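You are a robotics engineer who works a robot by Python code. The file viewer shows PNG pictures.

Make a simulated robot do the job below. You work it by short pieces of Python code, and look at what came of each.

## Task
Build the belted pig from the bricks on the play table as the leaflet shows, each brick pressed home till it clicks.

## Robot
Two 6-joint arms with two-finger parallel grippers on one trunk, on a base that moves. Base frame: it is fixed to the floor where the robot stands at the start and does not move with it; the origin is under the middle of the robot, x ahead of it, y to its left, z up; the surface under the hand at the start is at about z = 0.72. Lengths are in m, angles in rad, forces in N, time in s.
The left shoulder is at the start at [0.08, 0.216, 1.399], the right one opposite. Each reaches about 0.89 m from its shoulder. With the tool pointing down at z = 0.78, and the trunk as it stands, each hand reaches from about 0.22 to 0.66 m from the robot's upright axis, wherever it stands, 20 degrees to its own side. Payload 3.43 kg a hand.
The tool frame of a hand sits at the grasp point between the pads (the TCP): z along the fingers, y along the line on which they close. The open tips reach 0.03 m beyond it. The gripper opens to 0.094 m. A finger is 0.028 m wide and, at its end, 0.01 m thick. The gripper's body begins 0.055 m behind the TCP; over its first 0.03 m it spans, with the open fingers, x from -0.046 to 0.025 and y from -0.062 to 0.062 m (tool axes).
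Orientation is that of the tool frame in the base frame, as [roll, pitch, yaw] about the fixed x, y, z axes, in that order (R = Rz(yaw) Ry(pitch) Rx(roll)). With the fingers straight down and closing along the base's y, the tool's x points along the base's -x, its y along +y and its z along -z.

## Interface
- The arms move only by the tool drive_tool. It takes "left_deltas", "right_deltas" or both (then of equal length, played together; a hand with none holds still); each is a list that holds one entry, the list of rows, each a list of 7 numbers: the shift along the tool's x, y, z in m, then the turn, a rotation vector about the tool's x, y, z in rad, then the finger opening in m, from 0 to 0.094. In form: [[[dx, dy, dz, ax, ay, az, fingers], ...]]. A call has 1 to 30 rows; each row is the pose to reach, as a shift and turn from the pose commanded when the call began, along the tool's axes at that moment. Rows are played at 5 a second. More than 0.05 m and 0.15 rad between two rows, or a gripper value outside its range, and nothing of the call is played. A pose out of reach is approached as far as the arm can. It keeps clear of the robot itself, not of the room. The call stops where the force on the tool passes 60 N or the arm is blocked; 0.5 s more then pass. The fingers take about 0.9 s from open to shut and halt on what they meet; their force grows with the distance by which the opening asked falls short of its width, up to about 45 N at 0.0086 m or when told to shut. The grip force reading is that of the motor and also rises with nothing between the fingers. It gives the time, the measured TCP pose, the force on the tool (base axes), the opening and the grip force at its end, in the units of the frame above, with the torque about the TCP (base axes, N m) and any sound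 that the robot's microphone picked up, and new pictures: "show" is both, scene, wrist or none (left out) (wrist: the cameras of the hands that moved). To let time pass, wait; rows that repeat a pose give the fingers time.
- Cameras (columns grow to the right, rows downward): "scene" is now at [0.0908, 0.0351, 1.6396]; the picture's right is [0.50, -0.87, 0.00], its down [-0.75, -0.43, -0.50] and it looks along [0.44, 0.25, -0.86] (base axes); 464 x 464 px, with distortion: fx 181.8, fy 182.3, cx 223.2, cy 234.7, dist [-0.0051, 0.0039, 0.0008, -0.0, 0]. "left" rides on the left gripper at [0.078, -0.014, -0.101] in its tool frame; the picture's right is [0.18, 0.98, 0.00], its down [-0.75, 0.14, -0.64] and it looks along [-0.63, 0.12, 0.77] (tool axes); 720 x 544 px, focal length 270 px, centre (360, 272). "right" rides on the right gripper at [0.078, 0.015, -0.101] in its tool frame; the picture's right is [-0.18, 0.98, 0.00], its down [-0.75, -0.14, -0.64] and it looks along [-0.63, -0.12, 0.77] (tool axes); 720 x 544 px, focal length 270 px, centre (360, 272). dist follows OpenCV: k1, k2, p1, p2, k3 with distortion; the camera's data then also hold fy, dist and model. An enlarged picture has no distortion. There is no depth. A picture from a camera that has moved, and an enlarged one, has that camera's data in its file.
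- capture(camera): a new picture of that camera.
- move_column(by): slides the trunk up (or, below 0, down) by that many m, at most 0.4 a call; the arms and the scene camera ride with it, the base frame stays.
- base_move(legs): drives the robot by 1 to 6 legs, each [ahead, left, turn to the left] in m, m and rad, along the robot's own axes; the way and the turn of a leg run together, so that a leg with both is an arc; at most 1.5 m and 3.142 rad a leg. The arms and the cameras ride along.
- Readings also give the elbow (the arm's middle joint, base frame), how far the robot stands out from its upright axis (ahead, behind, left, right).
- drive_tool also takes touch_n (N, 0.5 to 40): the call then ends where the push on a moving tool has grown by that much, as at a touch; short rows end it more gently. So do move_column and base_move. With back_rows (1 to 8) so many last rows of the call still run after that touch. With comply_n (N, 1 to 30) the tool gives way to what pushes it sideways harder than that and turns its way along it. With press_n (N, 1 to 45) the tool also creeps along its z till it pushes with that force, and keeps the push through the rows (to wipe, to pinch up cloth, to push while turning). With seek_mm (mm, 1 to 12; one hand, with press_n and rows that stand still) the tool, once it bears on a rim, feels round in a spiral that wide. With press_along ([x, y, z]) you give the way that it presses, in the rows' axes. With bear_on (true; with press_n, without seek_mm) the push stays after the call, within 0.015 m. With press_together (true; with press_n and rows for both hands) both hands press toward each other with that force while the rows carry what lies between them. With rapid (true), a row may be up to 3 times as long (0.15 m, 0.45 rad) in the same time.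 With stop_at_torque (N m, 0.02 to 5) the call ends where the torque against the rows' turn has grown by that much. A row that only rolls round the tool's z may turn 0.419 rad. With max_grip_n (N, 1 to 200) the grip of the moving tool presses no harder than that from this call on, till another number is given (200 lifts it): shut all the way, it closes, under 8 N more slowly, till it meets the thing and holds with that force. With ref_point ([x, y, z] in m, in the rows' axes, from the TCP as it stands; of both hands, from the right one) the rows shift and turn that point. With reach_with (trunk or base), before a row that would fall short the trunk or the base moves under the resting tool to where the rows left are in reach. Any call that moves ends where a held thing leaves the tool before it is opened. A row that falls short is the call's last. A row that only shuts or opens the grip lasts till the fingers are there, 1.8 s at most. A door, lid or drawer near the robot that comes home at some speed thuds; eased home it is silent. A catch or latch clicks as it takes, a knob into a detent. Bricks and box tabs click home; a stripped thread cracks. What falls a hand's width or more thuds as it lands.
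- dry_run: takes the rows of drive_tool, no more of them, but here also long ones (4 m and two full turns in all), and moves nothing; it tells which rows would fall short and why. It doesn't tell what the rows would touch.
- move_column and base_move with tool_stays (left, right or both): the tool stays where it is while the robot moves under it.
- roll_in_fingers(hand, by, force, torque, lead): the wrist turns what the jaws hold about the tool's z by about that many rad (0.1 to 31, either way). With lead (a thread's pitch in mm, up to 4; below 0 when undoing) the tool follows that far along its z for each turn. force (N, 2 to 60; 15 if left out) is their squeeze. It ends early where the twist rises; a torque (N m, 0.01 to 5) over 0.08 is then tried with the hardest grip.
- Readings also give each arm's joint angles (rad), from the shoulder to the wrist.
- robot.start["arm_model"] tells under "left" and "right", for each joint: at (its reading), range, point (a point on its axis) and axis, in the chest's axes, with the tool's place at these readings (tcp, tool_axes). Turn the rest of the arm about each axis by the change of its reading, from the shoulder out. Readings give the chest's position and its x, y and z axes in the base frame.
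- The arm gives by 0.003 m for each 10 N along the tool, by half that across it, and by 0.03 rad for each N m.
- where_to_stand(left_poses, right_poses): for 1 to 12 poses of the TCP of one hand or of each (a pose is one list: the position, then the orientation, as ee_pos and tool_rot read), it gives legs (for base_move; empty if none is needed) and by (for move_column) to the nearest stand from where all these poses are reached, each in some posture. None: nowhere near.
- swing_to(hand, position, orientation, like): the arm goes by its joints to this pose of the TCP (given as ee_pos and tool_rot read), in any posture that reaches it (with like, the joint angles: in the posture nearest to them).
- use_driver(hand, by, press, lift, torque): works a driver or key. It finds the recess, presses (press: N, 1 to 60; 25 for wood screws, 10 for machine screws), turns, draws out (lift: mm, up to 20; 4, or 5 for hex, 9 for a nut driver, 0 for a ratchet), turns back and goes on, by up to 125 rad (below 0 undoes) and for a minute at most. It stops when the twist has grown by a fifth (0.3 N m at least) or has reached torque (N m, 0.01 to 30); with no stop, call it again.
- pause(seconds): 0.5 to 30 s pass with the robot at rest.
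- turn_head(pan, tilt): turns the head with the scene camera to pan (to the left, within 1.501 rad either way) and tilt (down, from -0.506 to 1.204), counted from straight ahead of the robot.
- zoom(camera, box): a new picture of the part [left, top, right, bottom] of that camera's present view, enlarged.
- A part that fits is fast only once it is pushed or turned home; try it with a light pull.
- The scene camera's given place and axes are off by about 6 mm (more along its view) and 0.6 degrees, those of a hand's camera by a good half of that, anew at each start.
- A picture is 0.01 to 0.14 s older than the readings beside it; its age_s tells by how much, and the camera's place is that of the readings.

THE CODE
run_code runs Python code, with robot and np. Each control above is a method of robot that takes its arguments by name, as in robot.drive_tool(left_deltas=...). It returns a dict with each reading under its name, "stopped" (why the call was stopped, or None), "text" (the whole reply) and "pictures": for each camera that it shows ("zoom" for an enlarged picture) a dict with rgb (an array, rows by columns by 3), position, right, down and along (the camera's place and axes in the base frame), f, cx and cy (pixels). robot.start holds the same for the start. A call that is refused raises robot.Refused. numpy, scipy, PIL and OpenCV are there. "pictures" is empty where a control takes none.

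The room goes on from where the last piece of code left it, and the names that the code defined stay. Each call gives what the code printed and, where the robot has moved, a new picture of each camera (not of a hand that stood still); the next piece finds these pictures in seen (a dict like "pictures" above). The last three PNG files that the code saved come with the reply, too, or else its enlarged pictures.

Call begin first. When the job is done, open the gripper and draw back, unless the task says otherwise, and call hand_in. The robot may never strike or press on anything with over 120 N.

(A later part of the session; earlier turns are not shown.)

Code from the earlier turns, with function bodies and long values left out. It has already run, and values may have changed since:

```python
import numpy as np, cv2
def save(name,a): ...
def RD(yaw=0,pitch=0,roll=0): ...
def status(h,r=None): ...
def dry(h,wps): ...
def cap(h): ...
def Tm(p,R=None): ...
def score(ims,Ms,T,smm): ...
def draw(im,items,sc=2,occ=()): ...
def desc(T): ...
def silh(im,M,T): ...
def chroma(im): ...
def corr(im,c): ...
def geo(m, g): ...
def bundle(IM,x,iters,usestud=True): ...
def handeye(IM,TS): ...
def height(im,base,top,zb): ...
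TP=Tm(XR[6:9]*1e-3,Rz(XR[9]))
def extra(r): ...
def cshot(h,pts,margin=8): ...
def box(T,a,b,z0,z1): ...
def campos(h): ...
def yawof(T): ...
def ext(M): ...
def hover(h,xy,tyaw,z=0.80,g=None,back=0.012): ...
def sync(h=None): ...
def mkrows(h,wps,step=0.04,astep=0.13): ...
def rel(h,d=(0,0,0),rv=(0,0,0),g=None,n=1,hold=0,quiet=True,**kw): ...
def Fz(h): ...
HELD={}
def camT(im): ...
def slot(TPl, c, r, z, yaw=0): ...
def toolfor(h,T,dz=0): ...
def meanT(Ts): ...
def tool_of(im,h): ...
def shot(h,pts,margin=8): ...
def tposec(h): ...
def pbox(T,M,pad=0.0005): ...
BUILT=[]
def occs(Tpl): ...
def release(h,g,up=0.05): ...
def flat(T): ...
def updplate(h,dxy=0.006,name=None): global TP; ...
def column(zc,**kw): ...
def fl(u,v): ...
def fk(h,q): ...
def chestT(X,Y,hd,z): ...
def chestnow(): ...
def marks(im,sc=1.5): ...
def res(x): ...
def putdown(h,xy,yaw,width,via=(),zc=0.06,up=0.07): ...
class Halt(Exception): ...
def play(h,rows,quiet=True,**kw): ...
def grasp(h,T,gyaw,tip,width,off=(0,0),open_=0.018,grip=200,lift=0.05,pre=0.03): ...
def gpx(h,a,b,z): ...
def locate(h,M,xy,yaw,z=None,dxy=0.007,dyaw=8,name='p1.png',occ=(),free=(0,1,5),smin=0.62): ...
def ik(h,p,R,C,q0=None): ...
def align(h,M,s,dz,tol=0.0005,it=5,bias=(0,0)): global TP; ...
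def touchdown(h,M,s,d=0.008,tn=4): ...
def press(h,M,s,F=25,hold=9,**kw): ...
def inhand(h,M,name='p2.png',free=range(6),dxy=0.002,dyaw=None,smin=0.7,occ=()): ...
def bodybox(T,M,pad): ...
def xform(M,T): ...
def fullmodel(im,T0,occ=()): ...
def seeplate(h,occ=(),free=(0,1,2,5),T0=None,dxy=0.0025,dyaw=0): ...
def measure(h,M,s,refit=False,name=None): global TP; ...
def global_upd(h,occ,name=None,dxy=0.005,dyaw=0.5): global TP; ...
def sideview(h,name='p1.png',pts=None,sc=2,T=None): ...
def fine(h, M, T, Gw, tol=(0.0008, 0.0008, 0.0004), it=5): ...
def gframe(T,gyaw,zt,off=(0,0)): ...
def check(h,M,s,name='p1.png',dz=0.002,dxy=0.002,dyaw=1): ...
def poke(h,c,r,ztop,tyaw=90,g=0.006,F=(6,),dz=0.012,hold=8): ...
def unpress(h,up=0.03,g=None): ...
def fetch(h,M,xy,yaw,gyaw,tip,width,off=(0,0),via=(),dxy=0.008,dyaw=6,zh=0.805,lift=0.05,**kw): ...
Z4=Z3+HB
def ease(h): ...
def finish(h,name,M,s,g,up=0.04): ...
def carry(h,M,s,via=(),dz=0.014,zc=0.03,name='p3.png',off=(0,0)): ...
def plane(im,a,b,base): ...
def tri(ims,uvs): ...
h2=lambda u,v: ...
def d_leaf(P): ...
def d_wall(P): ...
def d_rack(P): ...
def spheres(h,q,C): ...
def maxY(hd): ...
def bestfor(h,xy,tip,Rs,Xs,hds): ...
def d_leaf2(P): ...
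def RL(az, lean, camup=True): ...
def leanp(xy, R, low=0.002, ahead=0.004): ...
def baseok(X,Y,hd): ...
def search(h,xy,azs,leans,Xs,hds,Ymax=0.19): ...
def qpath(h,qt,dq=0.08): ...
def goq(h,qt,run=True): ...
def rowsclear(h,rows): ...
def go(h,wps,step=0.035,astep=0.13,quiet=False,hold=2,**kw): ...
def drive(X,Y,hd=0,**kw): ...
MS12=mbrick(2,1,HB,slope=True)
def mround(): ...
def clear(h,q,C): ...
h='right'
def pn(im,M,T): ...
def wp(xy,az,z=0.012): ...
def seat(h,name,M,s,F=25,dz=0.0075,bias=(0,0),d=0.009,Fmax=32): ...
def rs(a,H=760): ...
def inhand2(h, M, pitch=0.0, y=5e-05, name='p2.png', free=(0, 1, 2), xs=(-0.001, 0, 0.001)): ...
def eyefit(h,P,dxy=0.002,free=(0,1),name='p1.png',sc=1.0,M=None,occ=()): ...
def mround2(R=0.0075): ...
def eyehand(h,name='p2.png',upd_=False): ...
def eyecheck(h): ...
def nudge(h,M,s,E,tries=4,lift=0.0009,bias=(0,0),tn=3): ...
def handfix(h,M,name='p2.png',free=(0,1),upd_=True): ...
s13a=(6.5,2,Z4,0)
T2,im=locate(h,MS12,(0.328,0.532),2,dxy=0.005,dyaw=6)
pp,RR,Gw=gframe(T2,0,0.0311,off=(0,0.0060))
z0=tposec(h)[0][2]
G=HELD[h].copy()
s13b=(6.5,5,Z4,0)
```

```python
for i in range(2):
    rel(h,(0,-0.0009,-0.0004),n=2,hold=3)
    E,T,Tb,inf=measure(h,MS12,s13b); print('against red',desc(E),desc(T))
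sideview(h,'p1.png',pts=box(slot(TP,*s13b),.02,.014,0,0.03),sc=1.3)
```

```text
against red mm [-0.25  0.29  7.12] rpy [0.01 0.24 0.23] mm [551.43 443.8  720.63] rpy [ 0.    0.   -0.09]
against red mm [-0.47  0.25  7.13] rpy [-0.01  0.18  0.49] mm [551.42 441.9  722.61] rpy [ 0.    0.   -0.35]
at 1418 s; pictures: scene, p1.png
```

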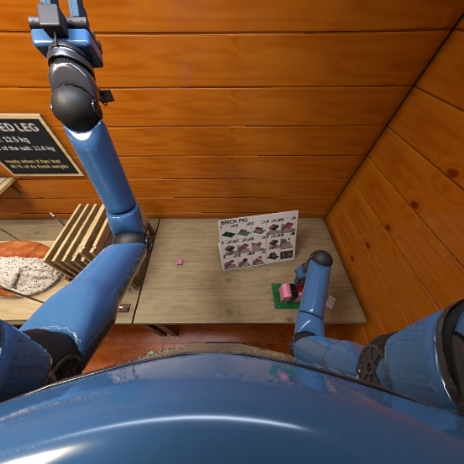

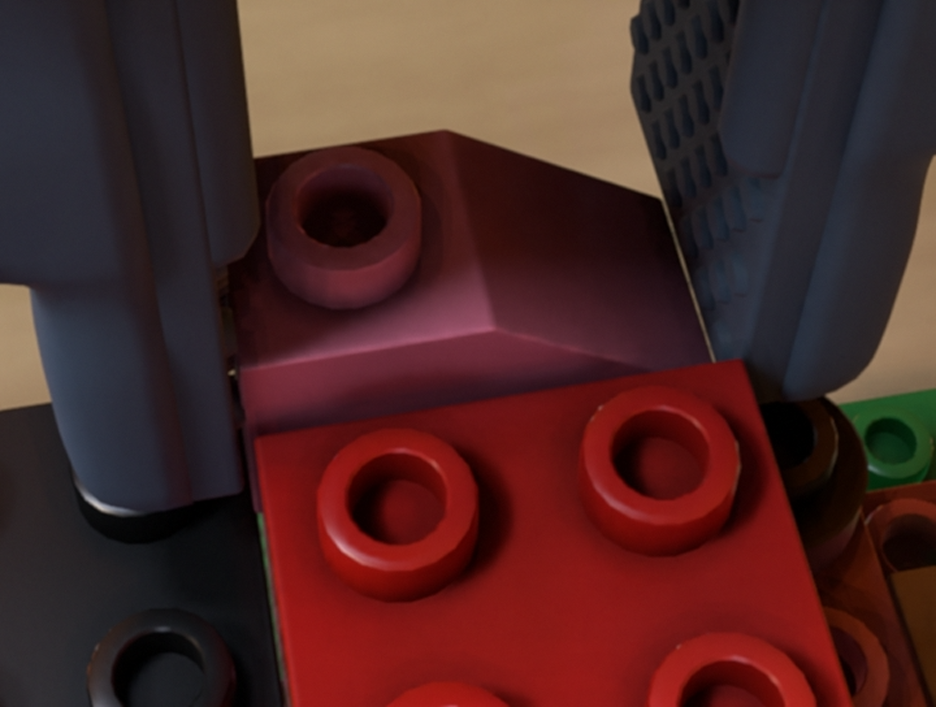

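```python
HELD[h][:3,3]=[0.00622,-0.00005,0.0317]
rel(h,(0.0003,0.0002,-0.0012),rv=(0,0,-0.006),n=2,hold=3)
E,T,Tb,inf=measure(h,MS12,s13b); print(desc(E))
if np.abs(E[:2,3]).max()>0.00045: align(h,MS12,s13b,0.0066,tol=0.00045,it=4)
E=touchdown(h,MS12,s13b,d=0.0065,tn=3)
sideview(h,'p1.png',pts=box(slot(TP,*s13b),.02,.014,0,0.03),sc=1.3)
```

```text
mm [-0.48 -0.22  6.18] rpy [-0.04  0.21  0.65]
  off mm [-0.49 -0.19  6.13] rpy [-0.04  0.21  0.63] n 1736 0.195 plate [551.  441.  722.3] -0.46
  off mm [0.45 0.17 7.32] rpy [-0.04  0.15  0.13] n 1764 0.192 plate [551.8 441.7 723.1] -0.59
  off mm [0.43 0.09 7.28] rpy [-0.04  0.16  0.14] n 1758 0.186 plate [551.9 441.7 723. ] -0.6
right p=[0.5691 0.4724 0.849 ] yaw/pitch/roll=-0.37,0.06,0.26 F=[-0.3353 -0.3842  0.6   ] gap=0.0313 grip=21.9 q=[0.415, 0.079, 0.0, 1.583, 0.003, -1.663, -0.403] stopped in row 5 (right hand): the force on the tool changed by as much as was asked; the commanded pose now lies on the row's line, as far along as the tool got
touch mm [0.05 0.76 5.47] rpy [-0.02  0.2   0.13]
at 1423 s; pictures: scene, p1.png
```

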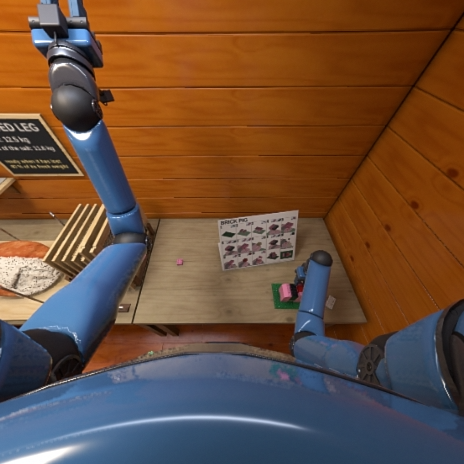

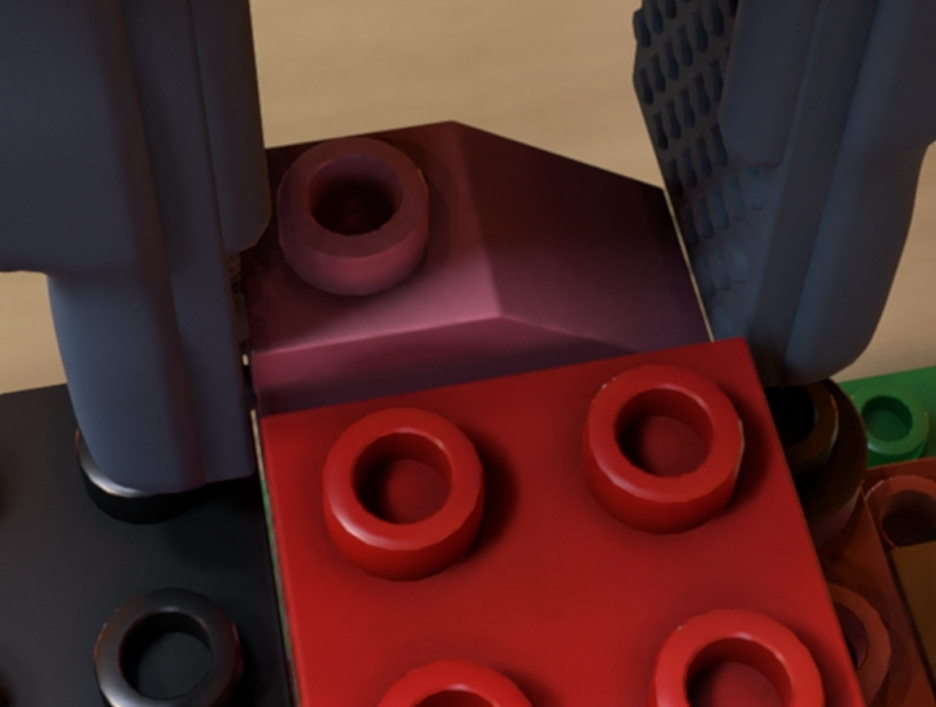

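```python
HELD[h][:3,3]=[0.00565,-0.00005,0.0327]
rel(h,(0,0,0.0012),n=1,hold=1)
rel(h,(0,-0.0014,0),n=2,hold=3)
E,T,Tb,inf=measure(h,MS12,s13b); print(desc(E))
r=rel(h,(-E[0,3],-0.0004,-0.0055),n=10,touch_n=3,quiet=False)
E,T,Tb,inf=measure(h,MS12,s13b); print('touch',desc(E))
sideview(h,'p1.png',pts=box(slot(TP,*s13b),.02,.014,0,0.03),sc=1.3)
```

```text
mm [-0.04  0.49  5.57] rpy [-0.08  0.24  0.16]
right p=[0.5672 0.4715 0.8485] yaw/pitch/roll=-0.37,-0.06,0.26 F=[0.3353 0.3842 0.7   ] gap=0.0313 grip=21.4 q=[0.417, 0.075, 0.0, 1.587, 0.003, -1.665, -0.405] stopped in row 6 (right hand): the force on the tool changed by as much as was asked; the commanded pose now lies on the row's line, as far along as the tool got
touch mm [-0.12  0.39  4.09] rpy [-0.11  0.17  0.31]
at 1427 s; pictures: scene, p1.png
```

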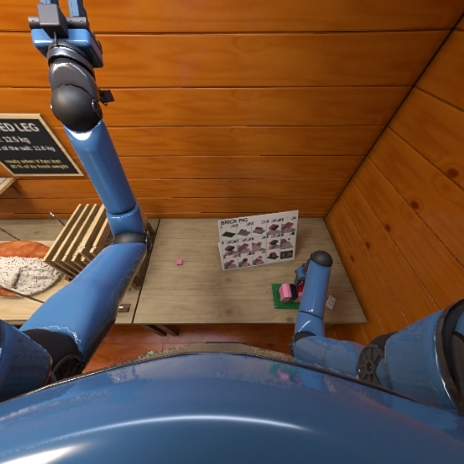

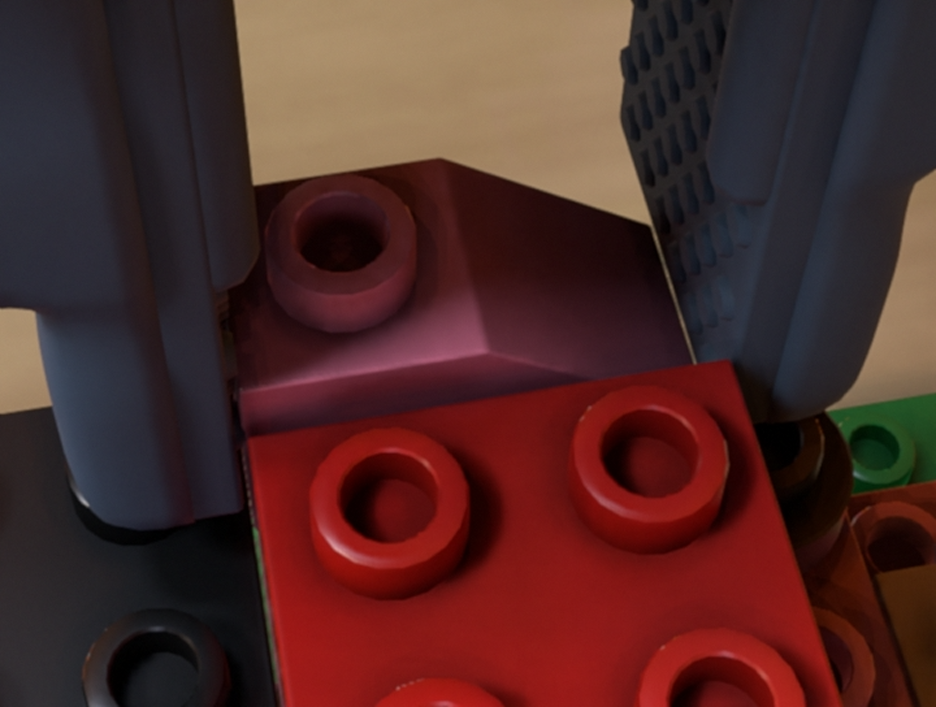

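```python
r=rel(h,hold=13,press_n=11,quiet=False)
E,T,Tb,inf=measure(h,MS12,s13b); print(desc(E))
sideview(h,'p1.png',pts=box(slot(TP,*s13b),.02,.014,0,0.03),sc=1.3)
```

```text
right p=[0.567  0.4715 0.8481] yaw/pitch/roll=-0.31,-0.11,-0.21 F=[ 1.1586 -1.5059 10.1   ] gap=0.0313 grip=21.4 q=[0.412, 0.077, 0.0, 1.583, -0.005, -1.662, -0.401] 
mm [0.02 0.27 3.59] rpy [-0.31 -0.29  0.33]
at 1430 s; pictures: scene, p1.png
```

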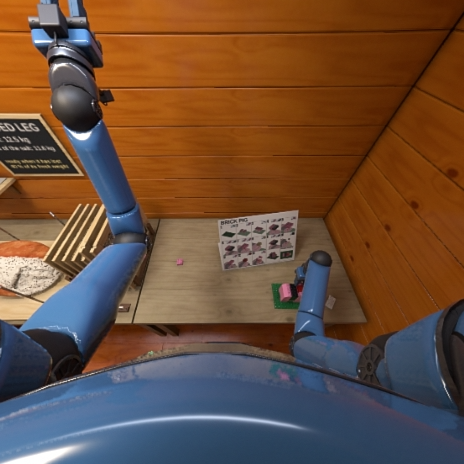

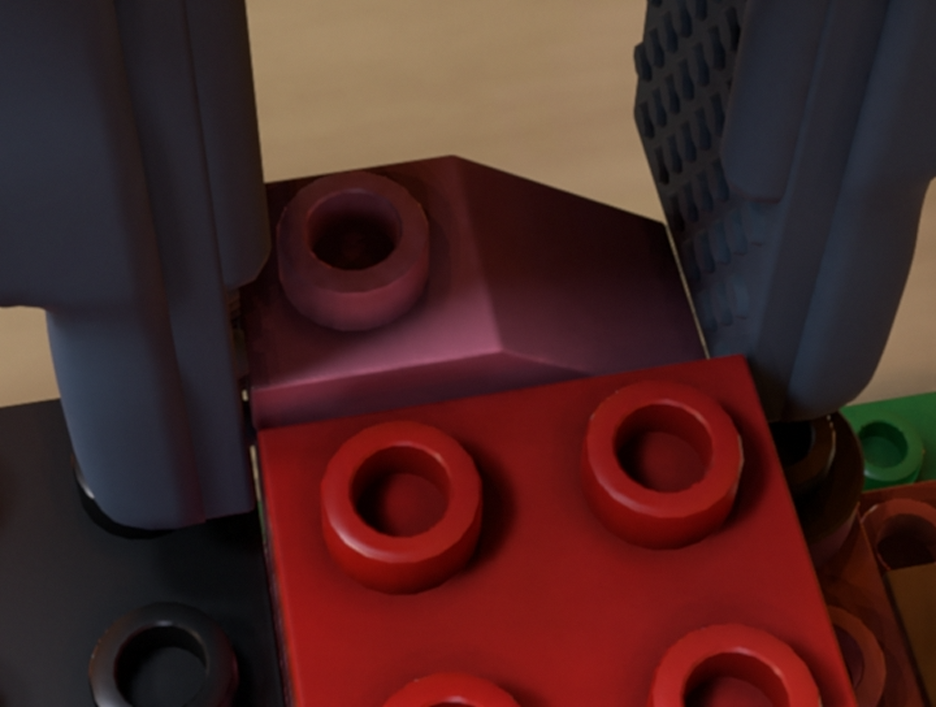

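```python
r=rel(h,hold=12,press_n=17,quiet=False)
E,T,Tb,inf=measure(h,MS12,s13b); print(desc(E))
sideview(h,'p1.png',pts=box(slot(TP,*s13b),.02,.014,0,0.03),sc=1.3)
```

```text
right p=[0.5674 0.4714 0.8436] yaw/pitch/roll=-0.42,0.11,0.03 F=[-0.6279 -0.9878 15.4   ] gap=0.0313 grip=21.4 q=[0.417, 0.077, 0.0, 1.569, 0.003, -1.646, -0.405] heard: click
mm [ 0.2  0.3 -0.1] rpy [0.06 0.12 0.29]
at 1432 s; pictures: scene, right, p1.png
```

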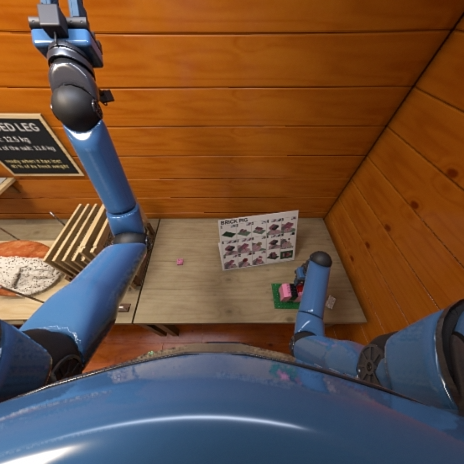

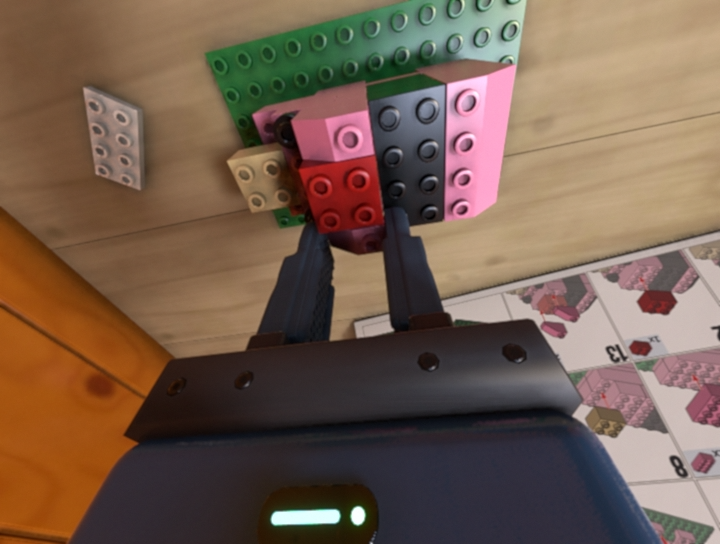

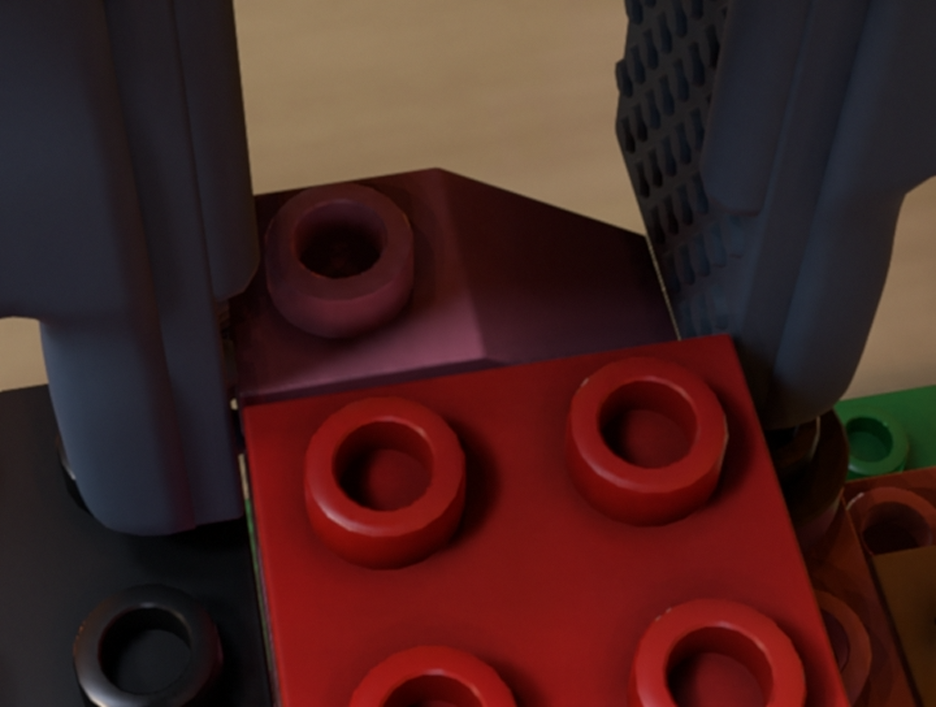

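```python
rel(h,hold=4,press_n=5,quiet=False)
rel(h,g=0.037,hold=3,quiet=False)
rel(h,(0,0.001,0.008),n=4,quiet=False); rel(h,(0,0.002,0.03),n=3,hold=1,quiet=False)
BUILT.append(('13b',MS12,s13b))
rel(h,g=0.09,hold=3)
go(h,[((0.575,0.46,0.89),RD(45)),((0.60,0.445,0.885),RD(90))],quiet=True)
global_upd(h,[],dxy=0.004)
check(h,MS12,s13b,name=None,dxy=0.001,dyaw=0); check(h,MS12,s13a,name=None,dxy=0.001,dyaw=0)
eyecheck(h)
sideview(h,'p1.png',pts=box(slot(TP,7,3.5,Z4),.028,.036,-0.02,0.024),sc=2)
```

```text
right p=[0.5673 0.4713 0.8436] yaw/pitch/roll=-0.42,0.23,0.03 F=[-0.3599  1.6157  4.1   ] gap=0.0313 grip=21.5 q=[0.417, 0.073, 0.0, 1.574, 0.003, -1.648, -0.405] 
right p=[0.5674 0.4716 0.8434] yaw/pitch/roll=-0.42,0.17,0.09 F=[ 0.4207 -0.0548  0.    ] gap=0.0371 grip=0.1 q=[0.415, 0.075, 0.0, 1.574, 0.003, -1.649, -0.403] 
right p=[0.5679 0.4735 0.8498] yaw/pitch/roll=-0.42,0.17,0.09 F=[ 0.122  -0.1585  0.    ] gap=0.0371 grip=0.0 q=[0.415, 0.075, 0.0, 1.59, 0.002, -1.665, -0.403] 
right p=[0.5682 0.4732 0.8793] yaw/pitch/roll=-0.42,0.17,0.09 F=[-0.439  -0.0854  0.1   ] gap=0.0371 grip=0.0 q=[0.412, 0.082, 0.0, 1.676, 0.003, -1.758, -0.4] 
plate mm [551.41 442.76 721.7 ] rpy [ 0.    0.   -0.85] 2089 0.262 0.9
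CHECK mm [-1.64  0.87 -1.96] rpy [0.22 0.84 0.1 ] score 0.97 n 109 | plate mm [551.42 442.75 721.68] rpy [ 0.    0.   -0.87]
CHECK mm [-1.61 -0.08 -2.26] rpy [ 0.24  0.24 -0.32] score 0.98 n 104 | plate mm [551.43 442.75 721.7 ] rpy [ 0.    0.   -0.86]
eye mm [592.02 466.2  792.16] rpy [0. 0. 0.] in tool [ -7.44 -20.81  92.3 ] score 0.67 n 76 rms 0.105
    (8, 5) mm [0.23 0.06 0.  ] rpy [0.   0.   0.86]
eye mm [591.22 418.19 792.16] rpy [0. 0. 0.] in tool [-8.1  27.21 92.31] score 0.57 n 75 rms 0.123
    (8, 2) mm [0.15 0.03 0.  ] rpy [0.   0.   0.86]
at 1442 s; pictures: scene, right, p1.png
```

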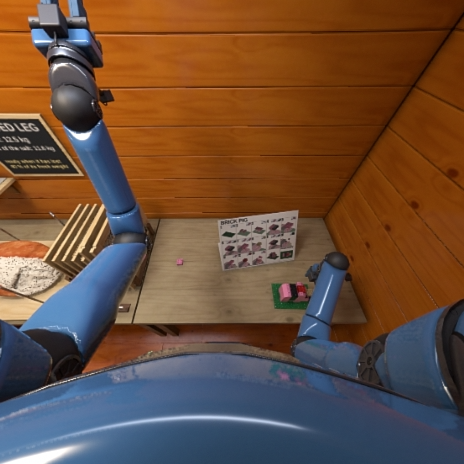

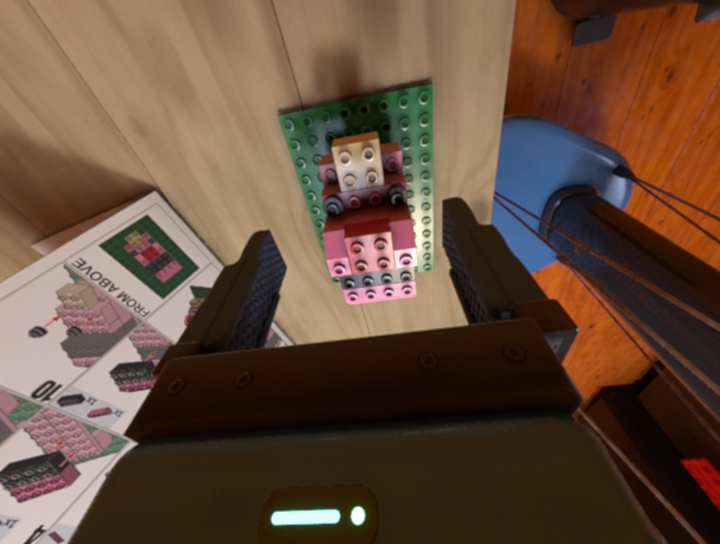

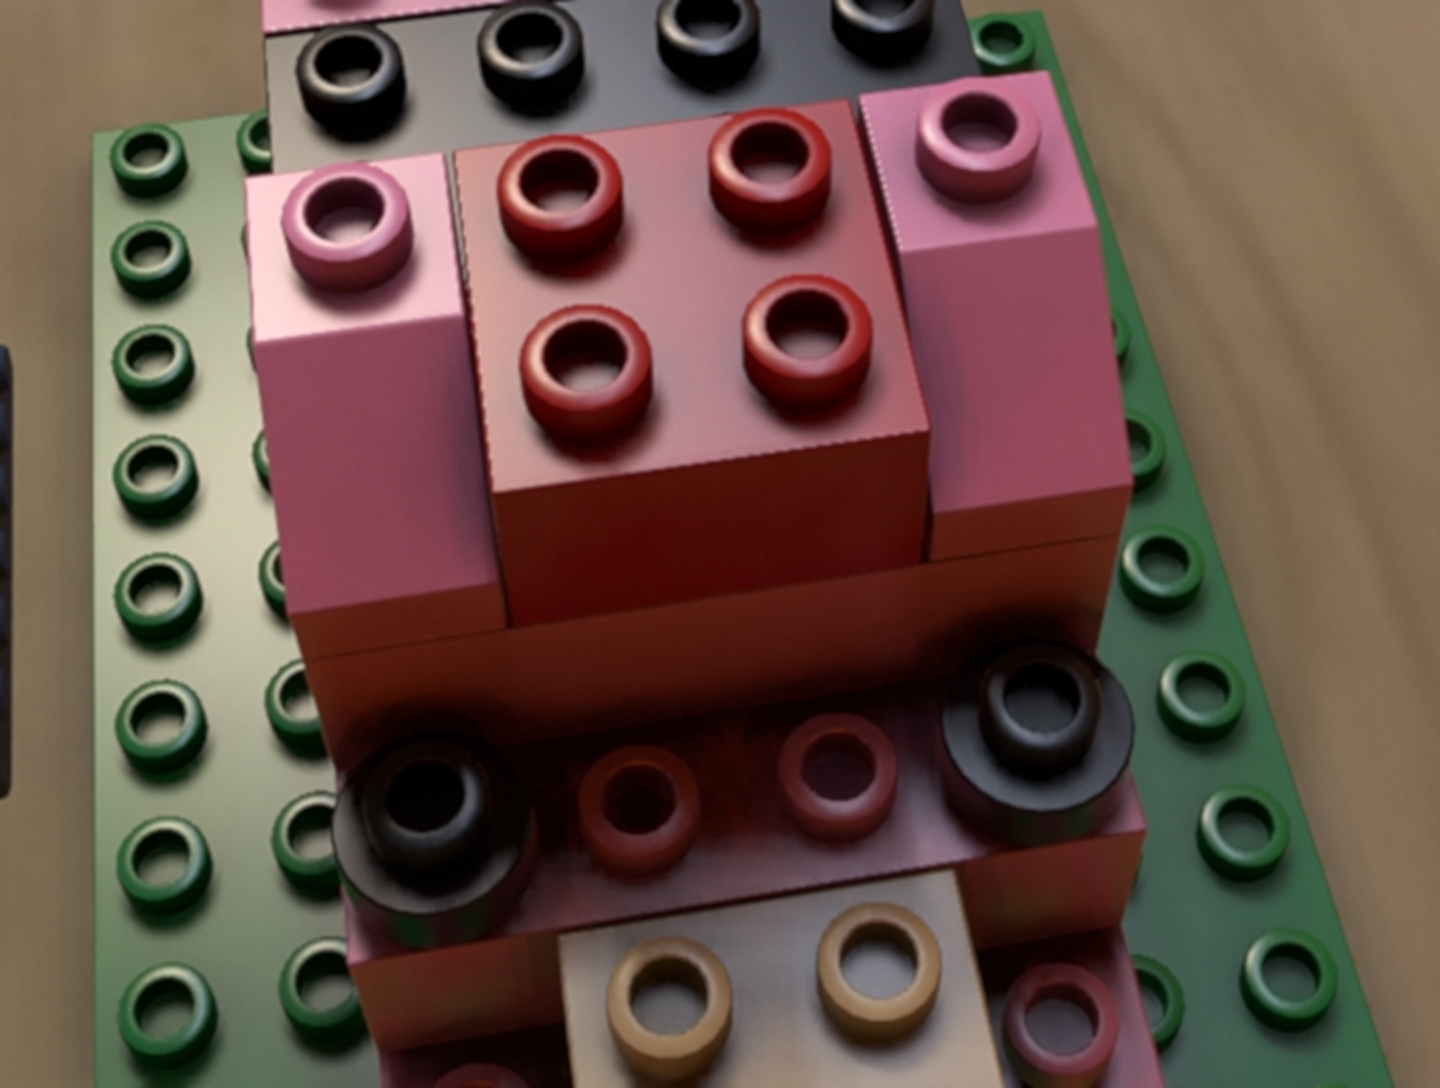

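```python
go(h,[((0.57,0.445,0.895),RD(0))],quiet=True)
go(h,[((0.53,0.445,0.895),RD(-90))],quiet=True)
W=[((0.515,0.443,0.875),RD(-90,12))]
t=dry(h,W); print(t)
if 'every row' in t: go(h,W)
sideview(h,'p1.png',pts=box(slot(TP,5.5,3.5,Z4),.012,.036,-0.003,0.024),sc=2)
```

```text
every row is in reach
right p=[0.5159 0.4423 0.8762] yaw/pitch/roll=-89.93,12.26,0.03 F=[-0.0183 -0.1402  0.1   ] gap=0.0896 grip=0.0 q=[0.182, -0.077, 0.0, 1.829, -0.211, -1.71, 1.358]
at 1449 s; pictures: scene, right, p1.png
```

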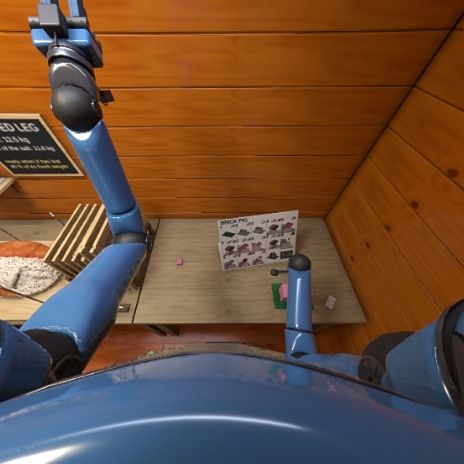

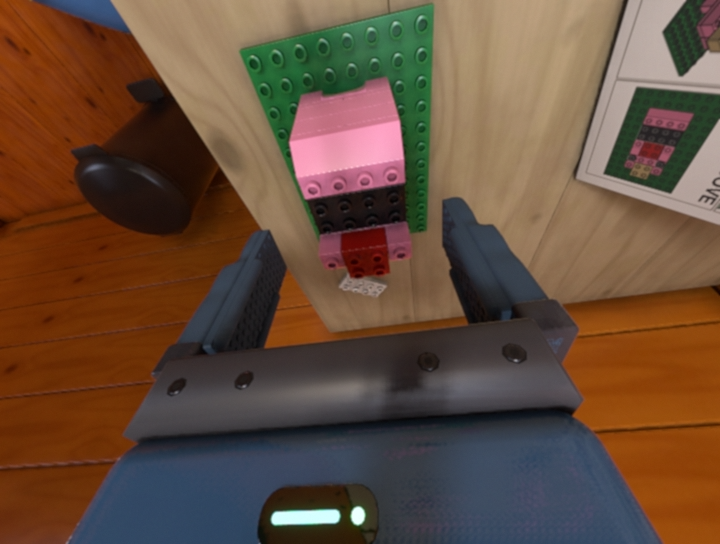

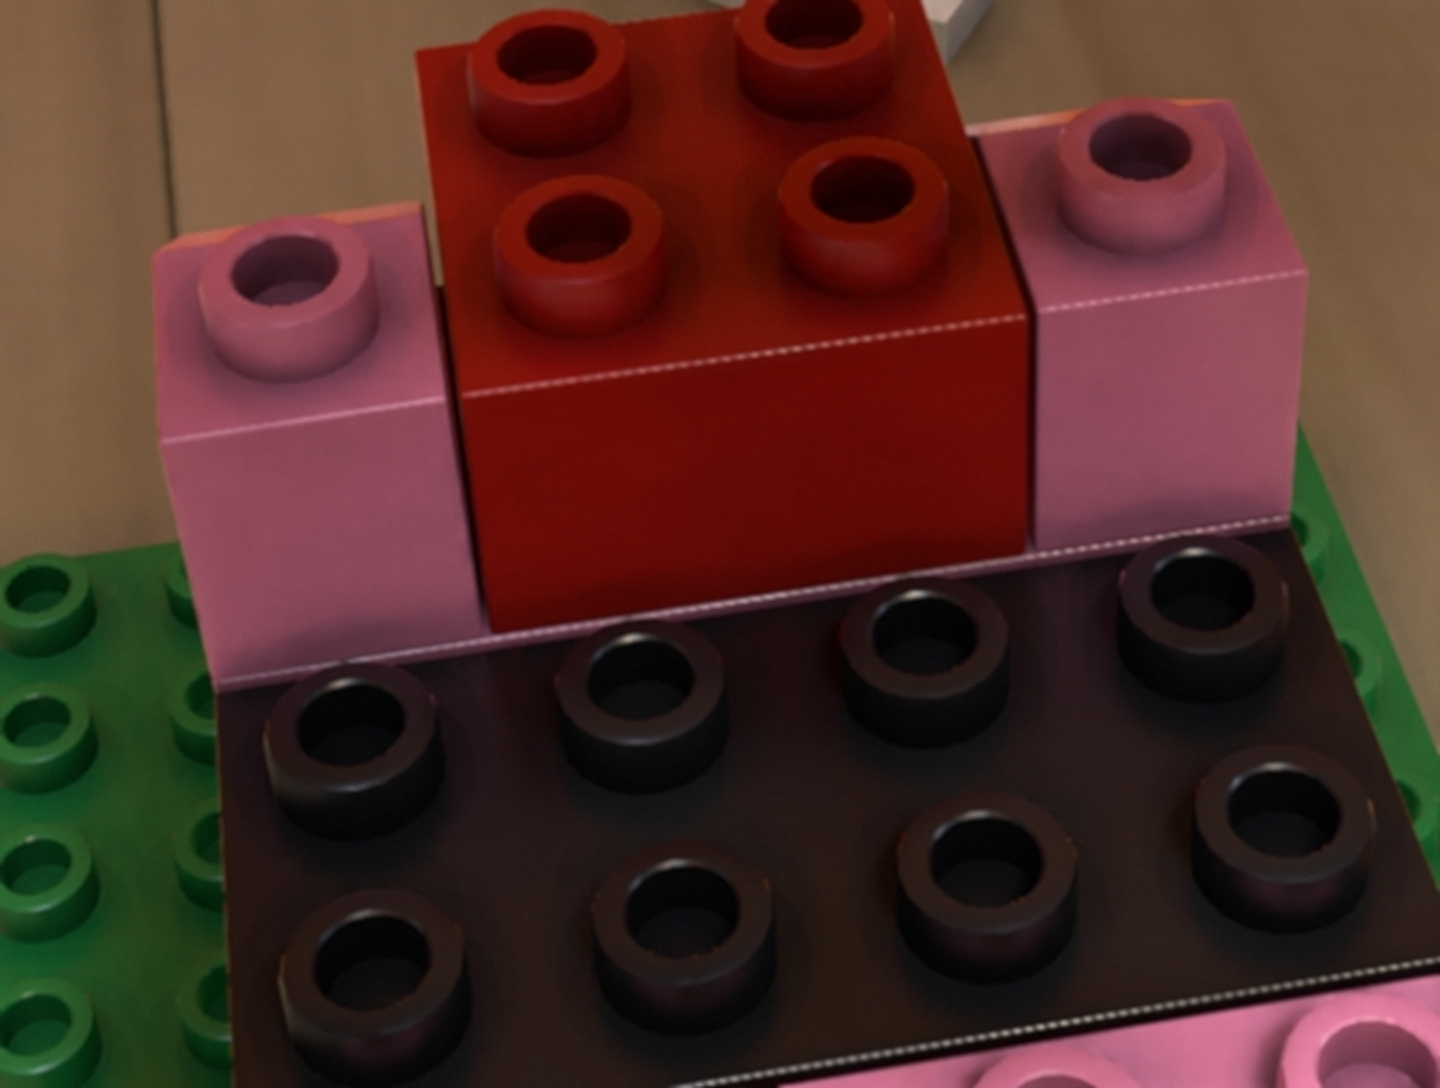

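```python
go(h,[((0.53,0.47,0.895),RD(-110)),((0.555,0.53,0.885),RD(-178))],quiet=True)
for pt_ in (14,8,0):
    W=[((0.56,0.525,0.83),RD(-178,pt_))]
    t=dry(h,W); print(pt_,t[:120])
    if 'every row' in t:
        go(h,W); break
sideview(h,'p1.png',pts=box(TP@Tm([0.008,0.03,0]),.074,.004,0.0,0.112),sc=2)
```

```text
14 every row is in reach
right p=[0.5572 0.5261 0.8308] yaw/pitch/roll=-177.82,14.04,0.15 F=[ 0.3719  0.6646 -1.1   ] gap=0.0896 grip=0.0 q=[0.304, 0.36, 0.0, 1.127, -0.082, -1.716, 2.801]
at 1454 s; pictures: scene, right, p1.png
```

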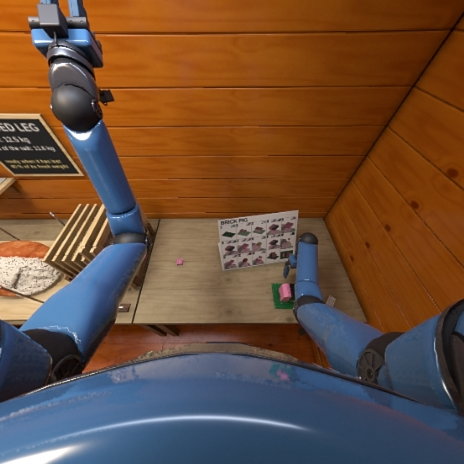

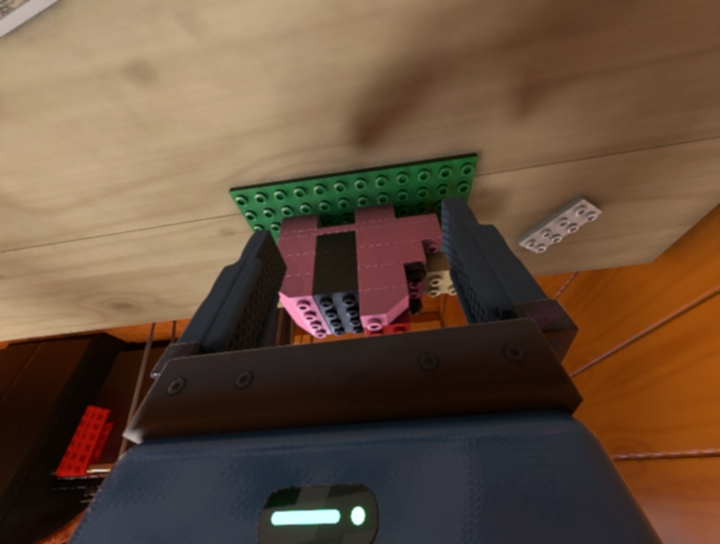

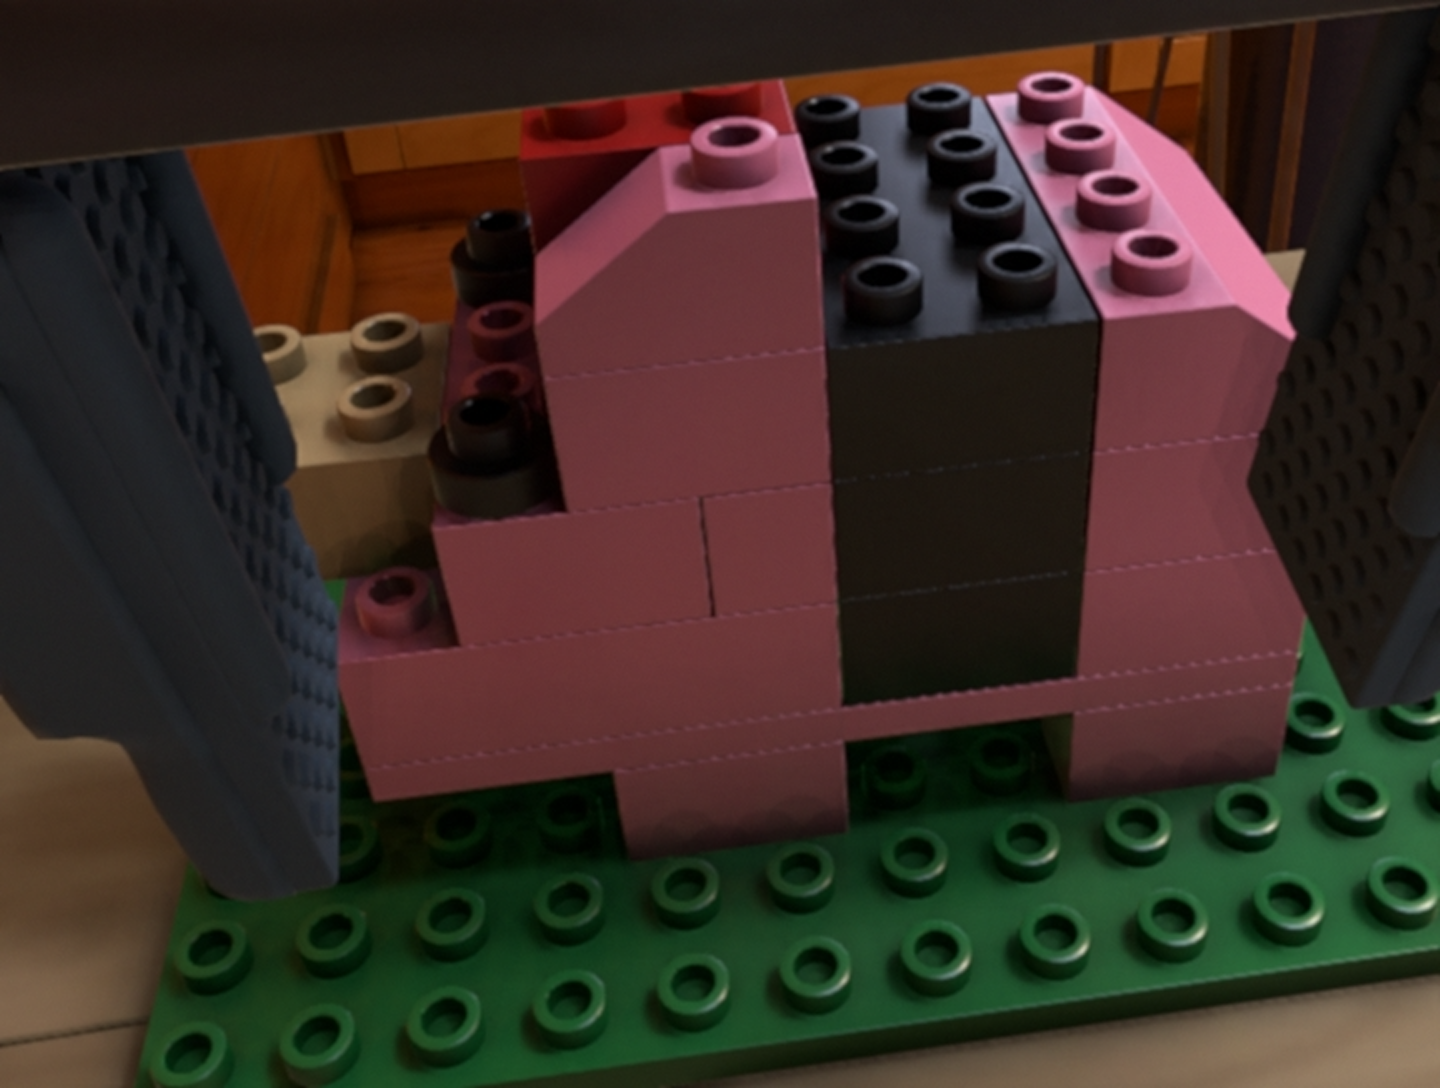

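```python
go(h,[((0.555,0.525,0.895),RD(-175))],quiet=True)
go(h,[((0.55,0.47,0.905),RD(-90))],quiet=True)
go(h,[((0.555,0.37,0.90),RD(0))],quiet=True)
for pt_ in (12,8,0):
    W=[((0.56,0.36,0.845),RD(0,pt_))]
    t=dry(h,W); print(pt_,t[:120])
    if 'every row' in t:
        go(h,W); break
sideview(h,'p1.png',pts=box(TP@Tm([0.008,-0.03,0]),.074,.004,0.0,0.112),sc=2)
go(h,[((0.56,0.36,0.91),RD(0),0.094)],quiet=True)
W=[((0.70,0.36,0.92),RD(20),0.094)]; print(dry(h,W)); go(h,W)
rel('left',g=0.094,hold=5,quiet=False)
column(1.50)
sc_=cap('scene'); 
z=robot.zoom(camera='scene',box=[150,190,390,350])['pictures']['zoom']; save('p2.png',cv2.resize(z['rgb'],None,fx=2,fy=2,interpolation=cv2.INTER_CUBIC))
print(status('right')); print(status('left')); print([b[0] for b in BUILT], desc(TP))
```

```text
12 right hand would fall short: row 1 (row 1: the arm would meet the robot's body; short by 0.013 m and 0.052 rad; the last
8 every row is in reach
right p=[0.5603 0.3617 0.8438] yaw/pitch/roll=0.21,8.02,-0.21 F=[-0.4451  0.4146 -0.4   ] gap=0.0896 grip=0.0 q=[0.609, -0.272, 0.0, 1.915, 0.079, -1.525, -0.606] 
every row is in reach
right p=[0.7015 0.3568 0.9188] yaw/pitch/roll=19.92,0.06,-0.15 F=[-1.073  -0.5732  0.    ] gap=0.0941 grip=0.0 q=[0.883, 0.058, 0.0, 1.831, 0.0, -1.887, -1.229] 
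left p=[-0.1052  0.6991  1.6487] yaw/pitch/roll=-170.60,54.20,179.54 F=[-0.8293  0.7499  0.3   ] gap=0.0938 grip=0.1 q=[0.145, 0.913, 0.0, 1.99, -0.009, -0.707, -0.002] 
chest 1.5001 
right p=[0.7021 0.3563 0.9986] yaw/pitch/roll=19.92,0.06,-0.15 F=[-0.5548 -0.4269  0.7   ] gap=0.0941 grip=0.0 q=[0.883, 0.059, 0.0, 1.831, -0.002, -1.887, -1.227]
left p=[-0.1048  0.6974  1.7274] yaw/pitch/roll=-170.60,54.20,179.54 F=[-0.2195 -0.0427 -0.8   ] gap=0.0938 grip=0.2 q=[0.143, 0.915, 0.0, 1.991, -0.01, -0.709, -0.002]
['arch1', 'arch2', 'plate1', 'plate2', '4a', '4b', '5a', '5b', '6a', '6b', '7a', '7b', '8', '9a', '9b', '10a', '10b', '11', '12', '13a', '13b'] mm [551.43 442.75 721.8 ] rpy [ 0.    0.   -0.86]
at 1470 s; pictures: scene, right, left, p1.png, p2.png
```

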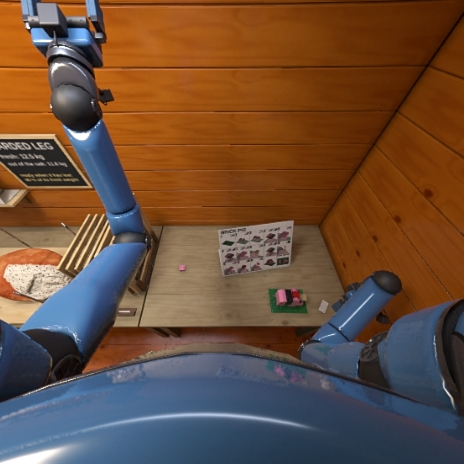

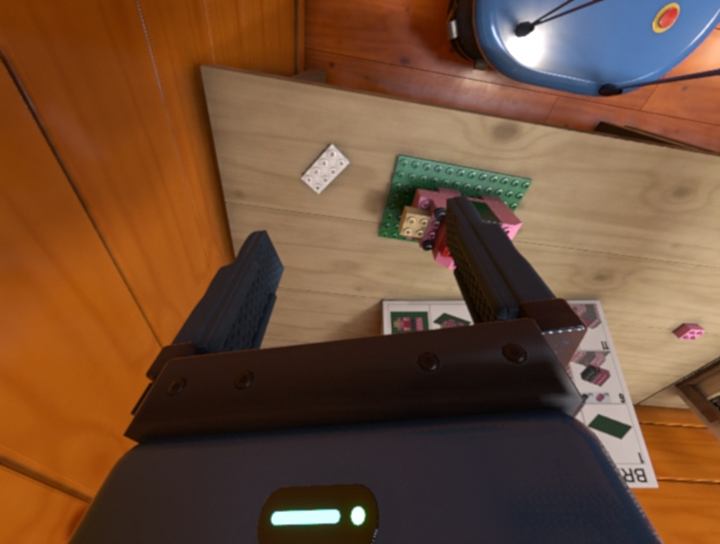

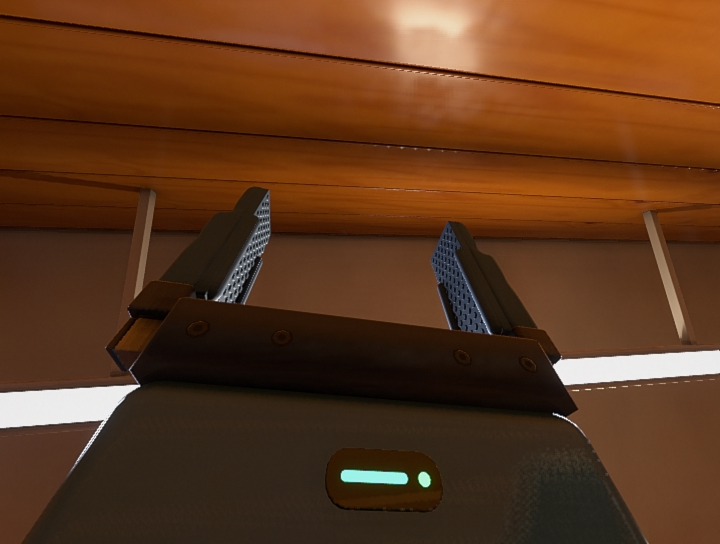

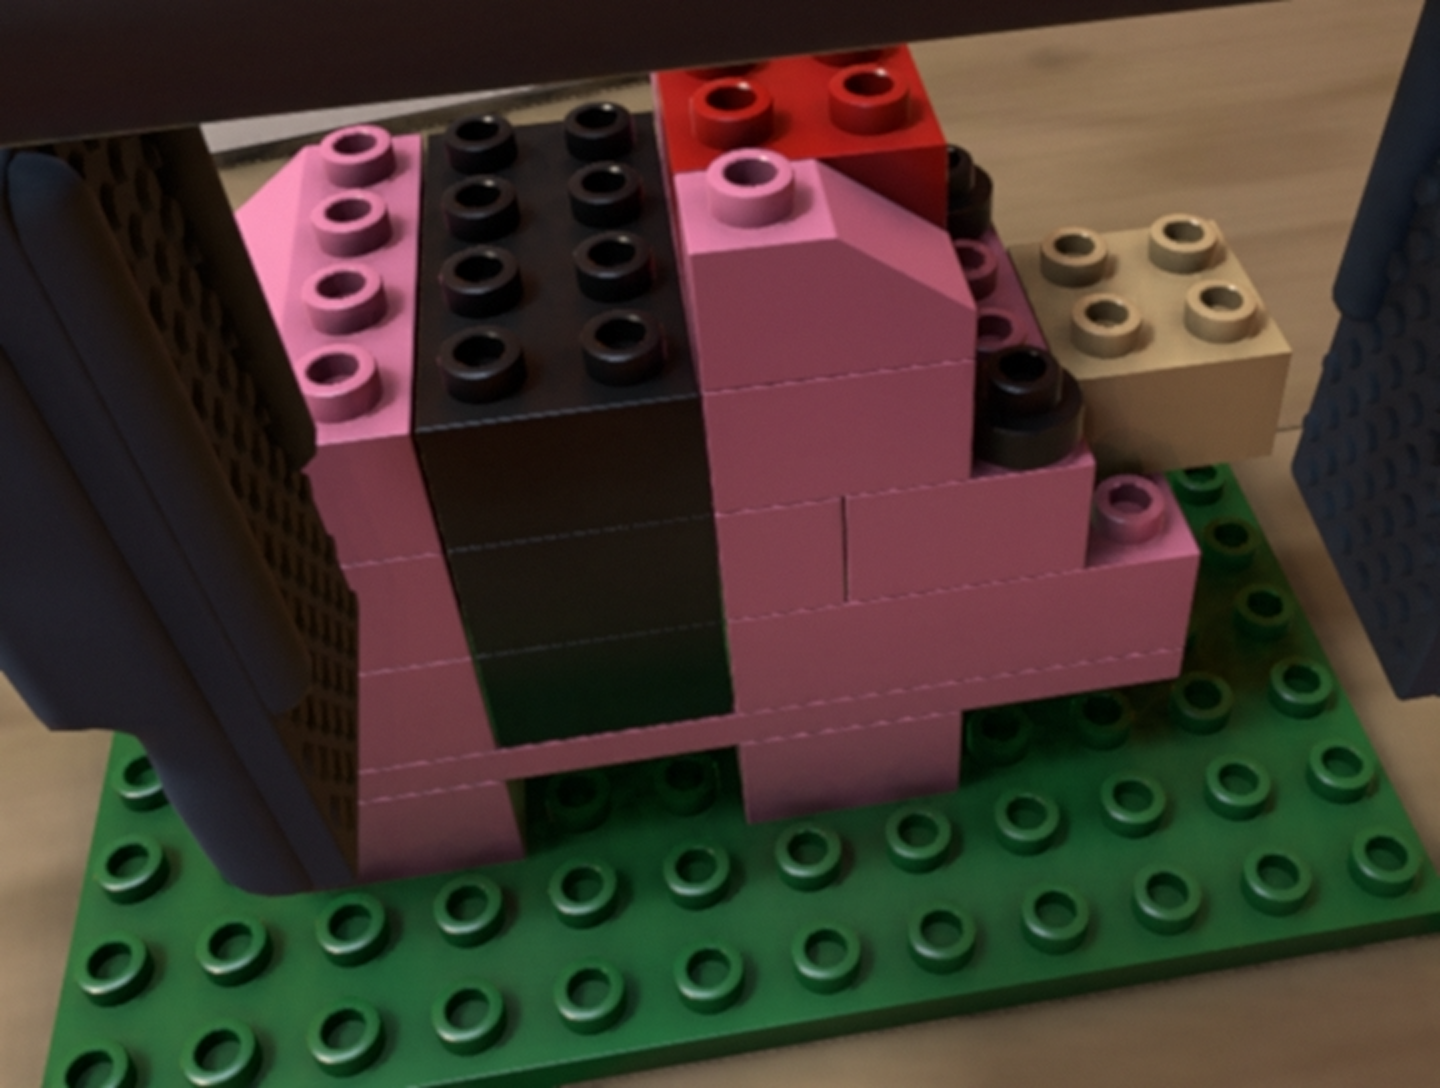

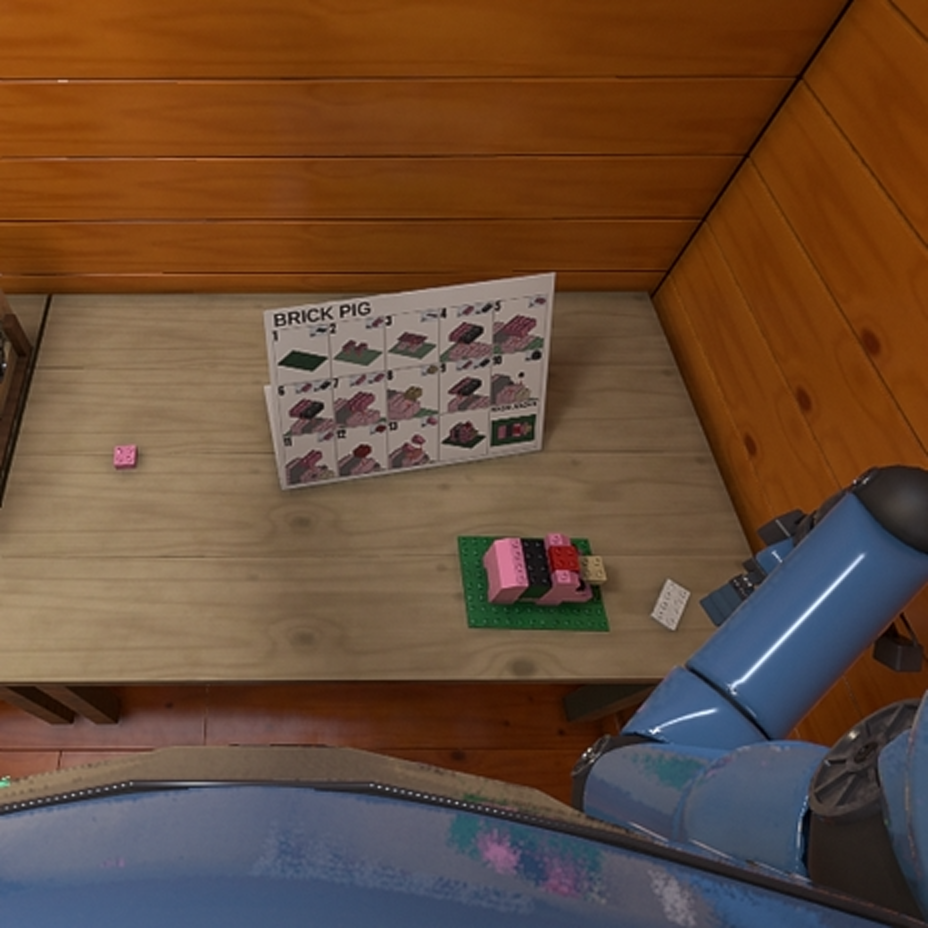

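Request:
hand_in()

```text
Handed in.
```

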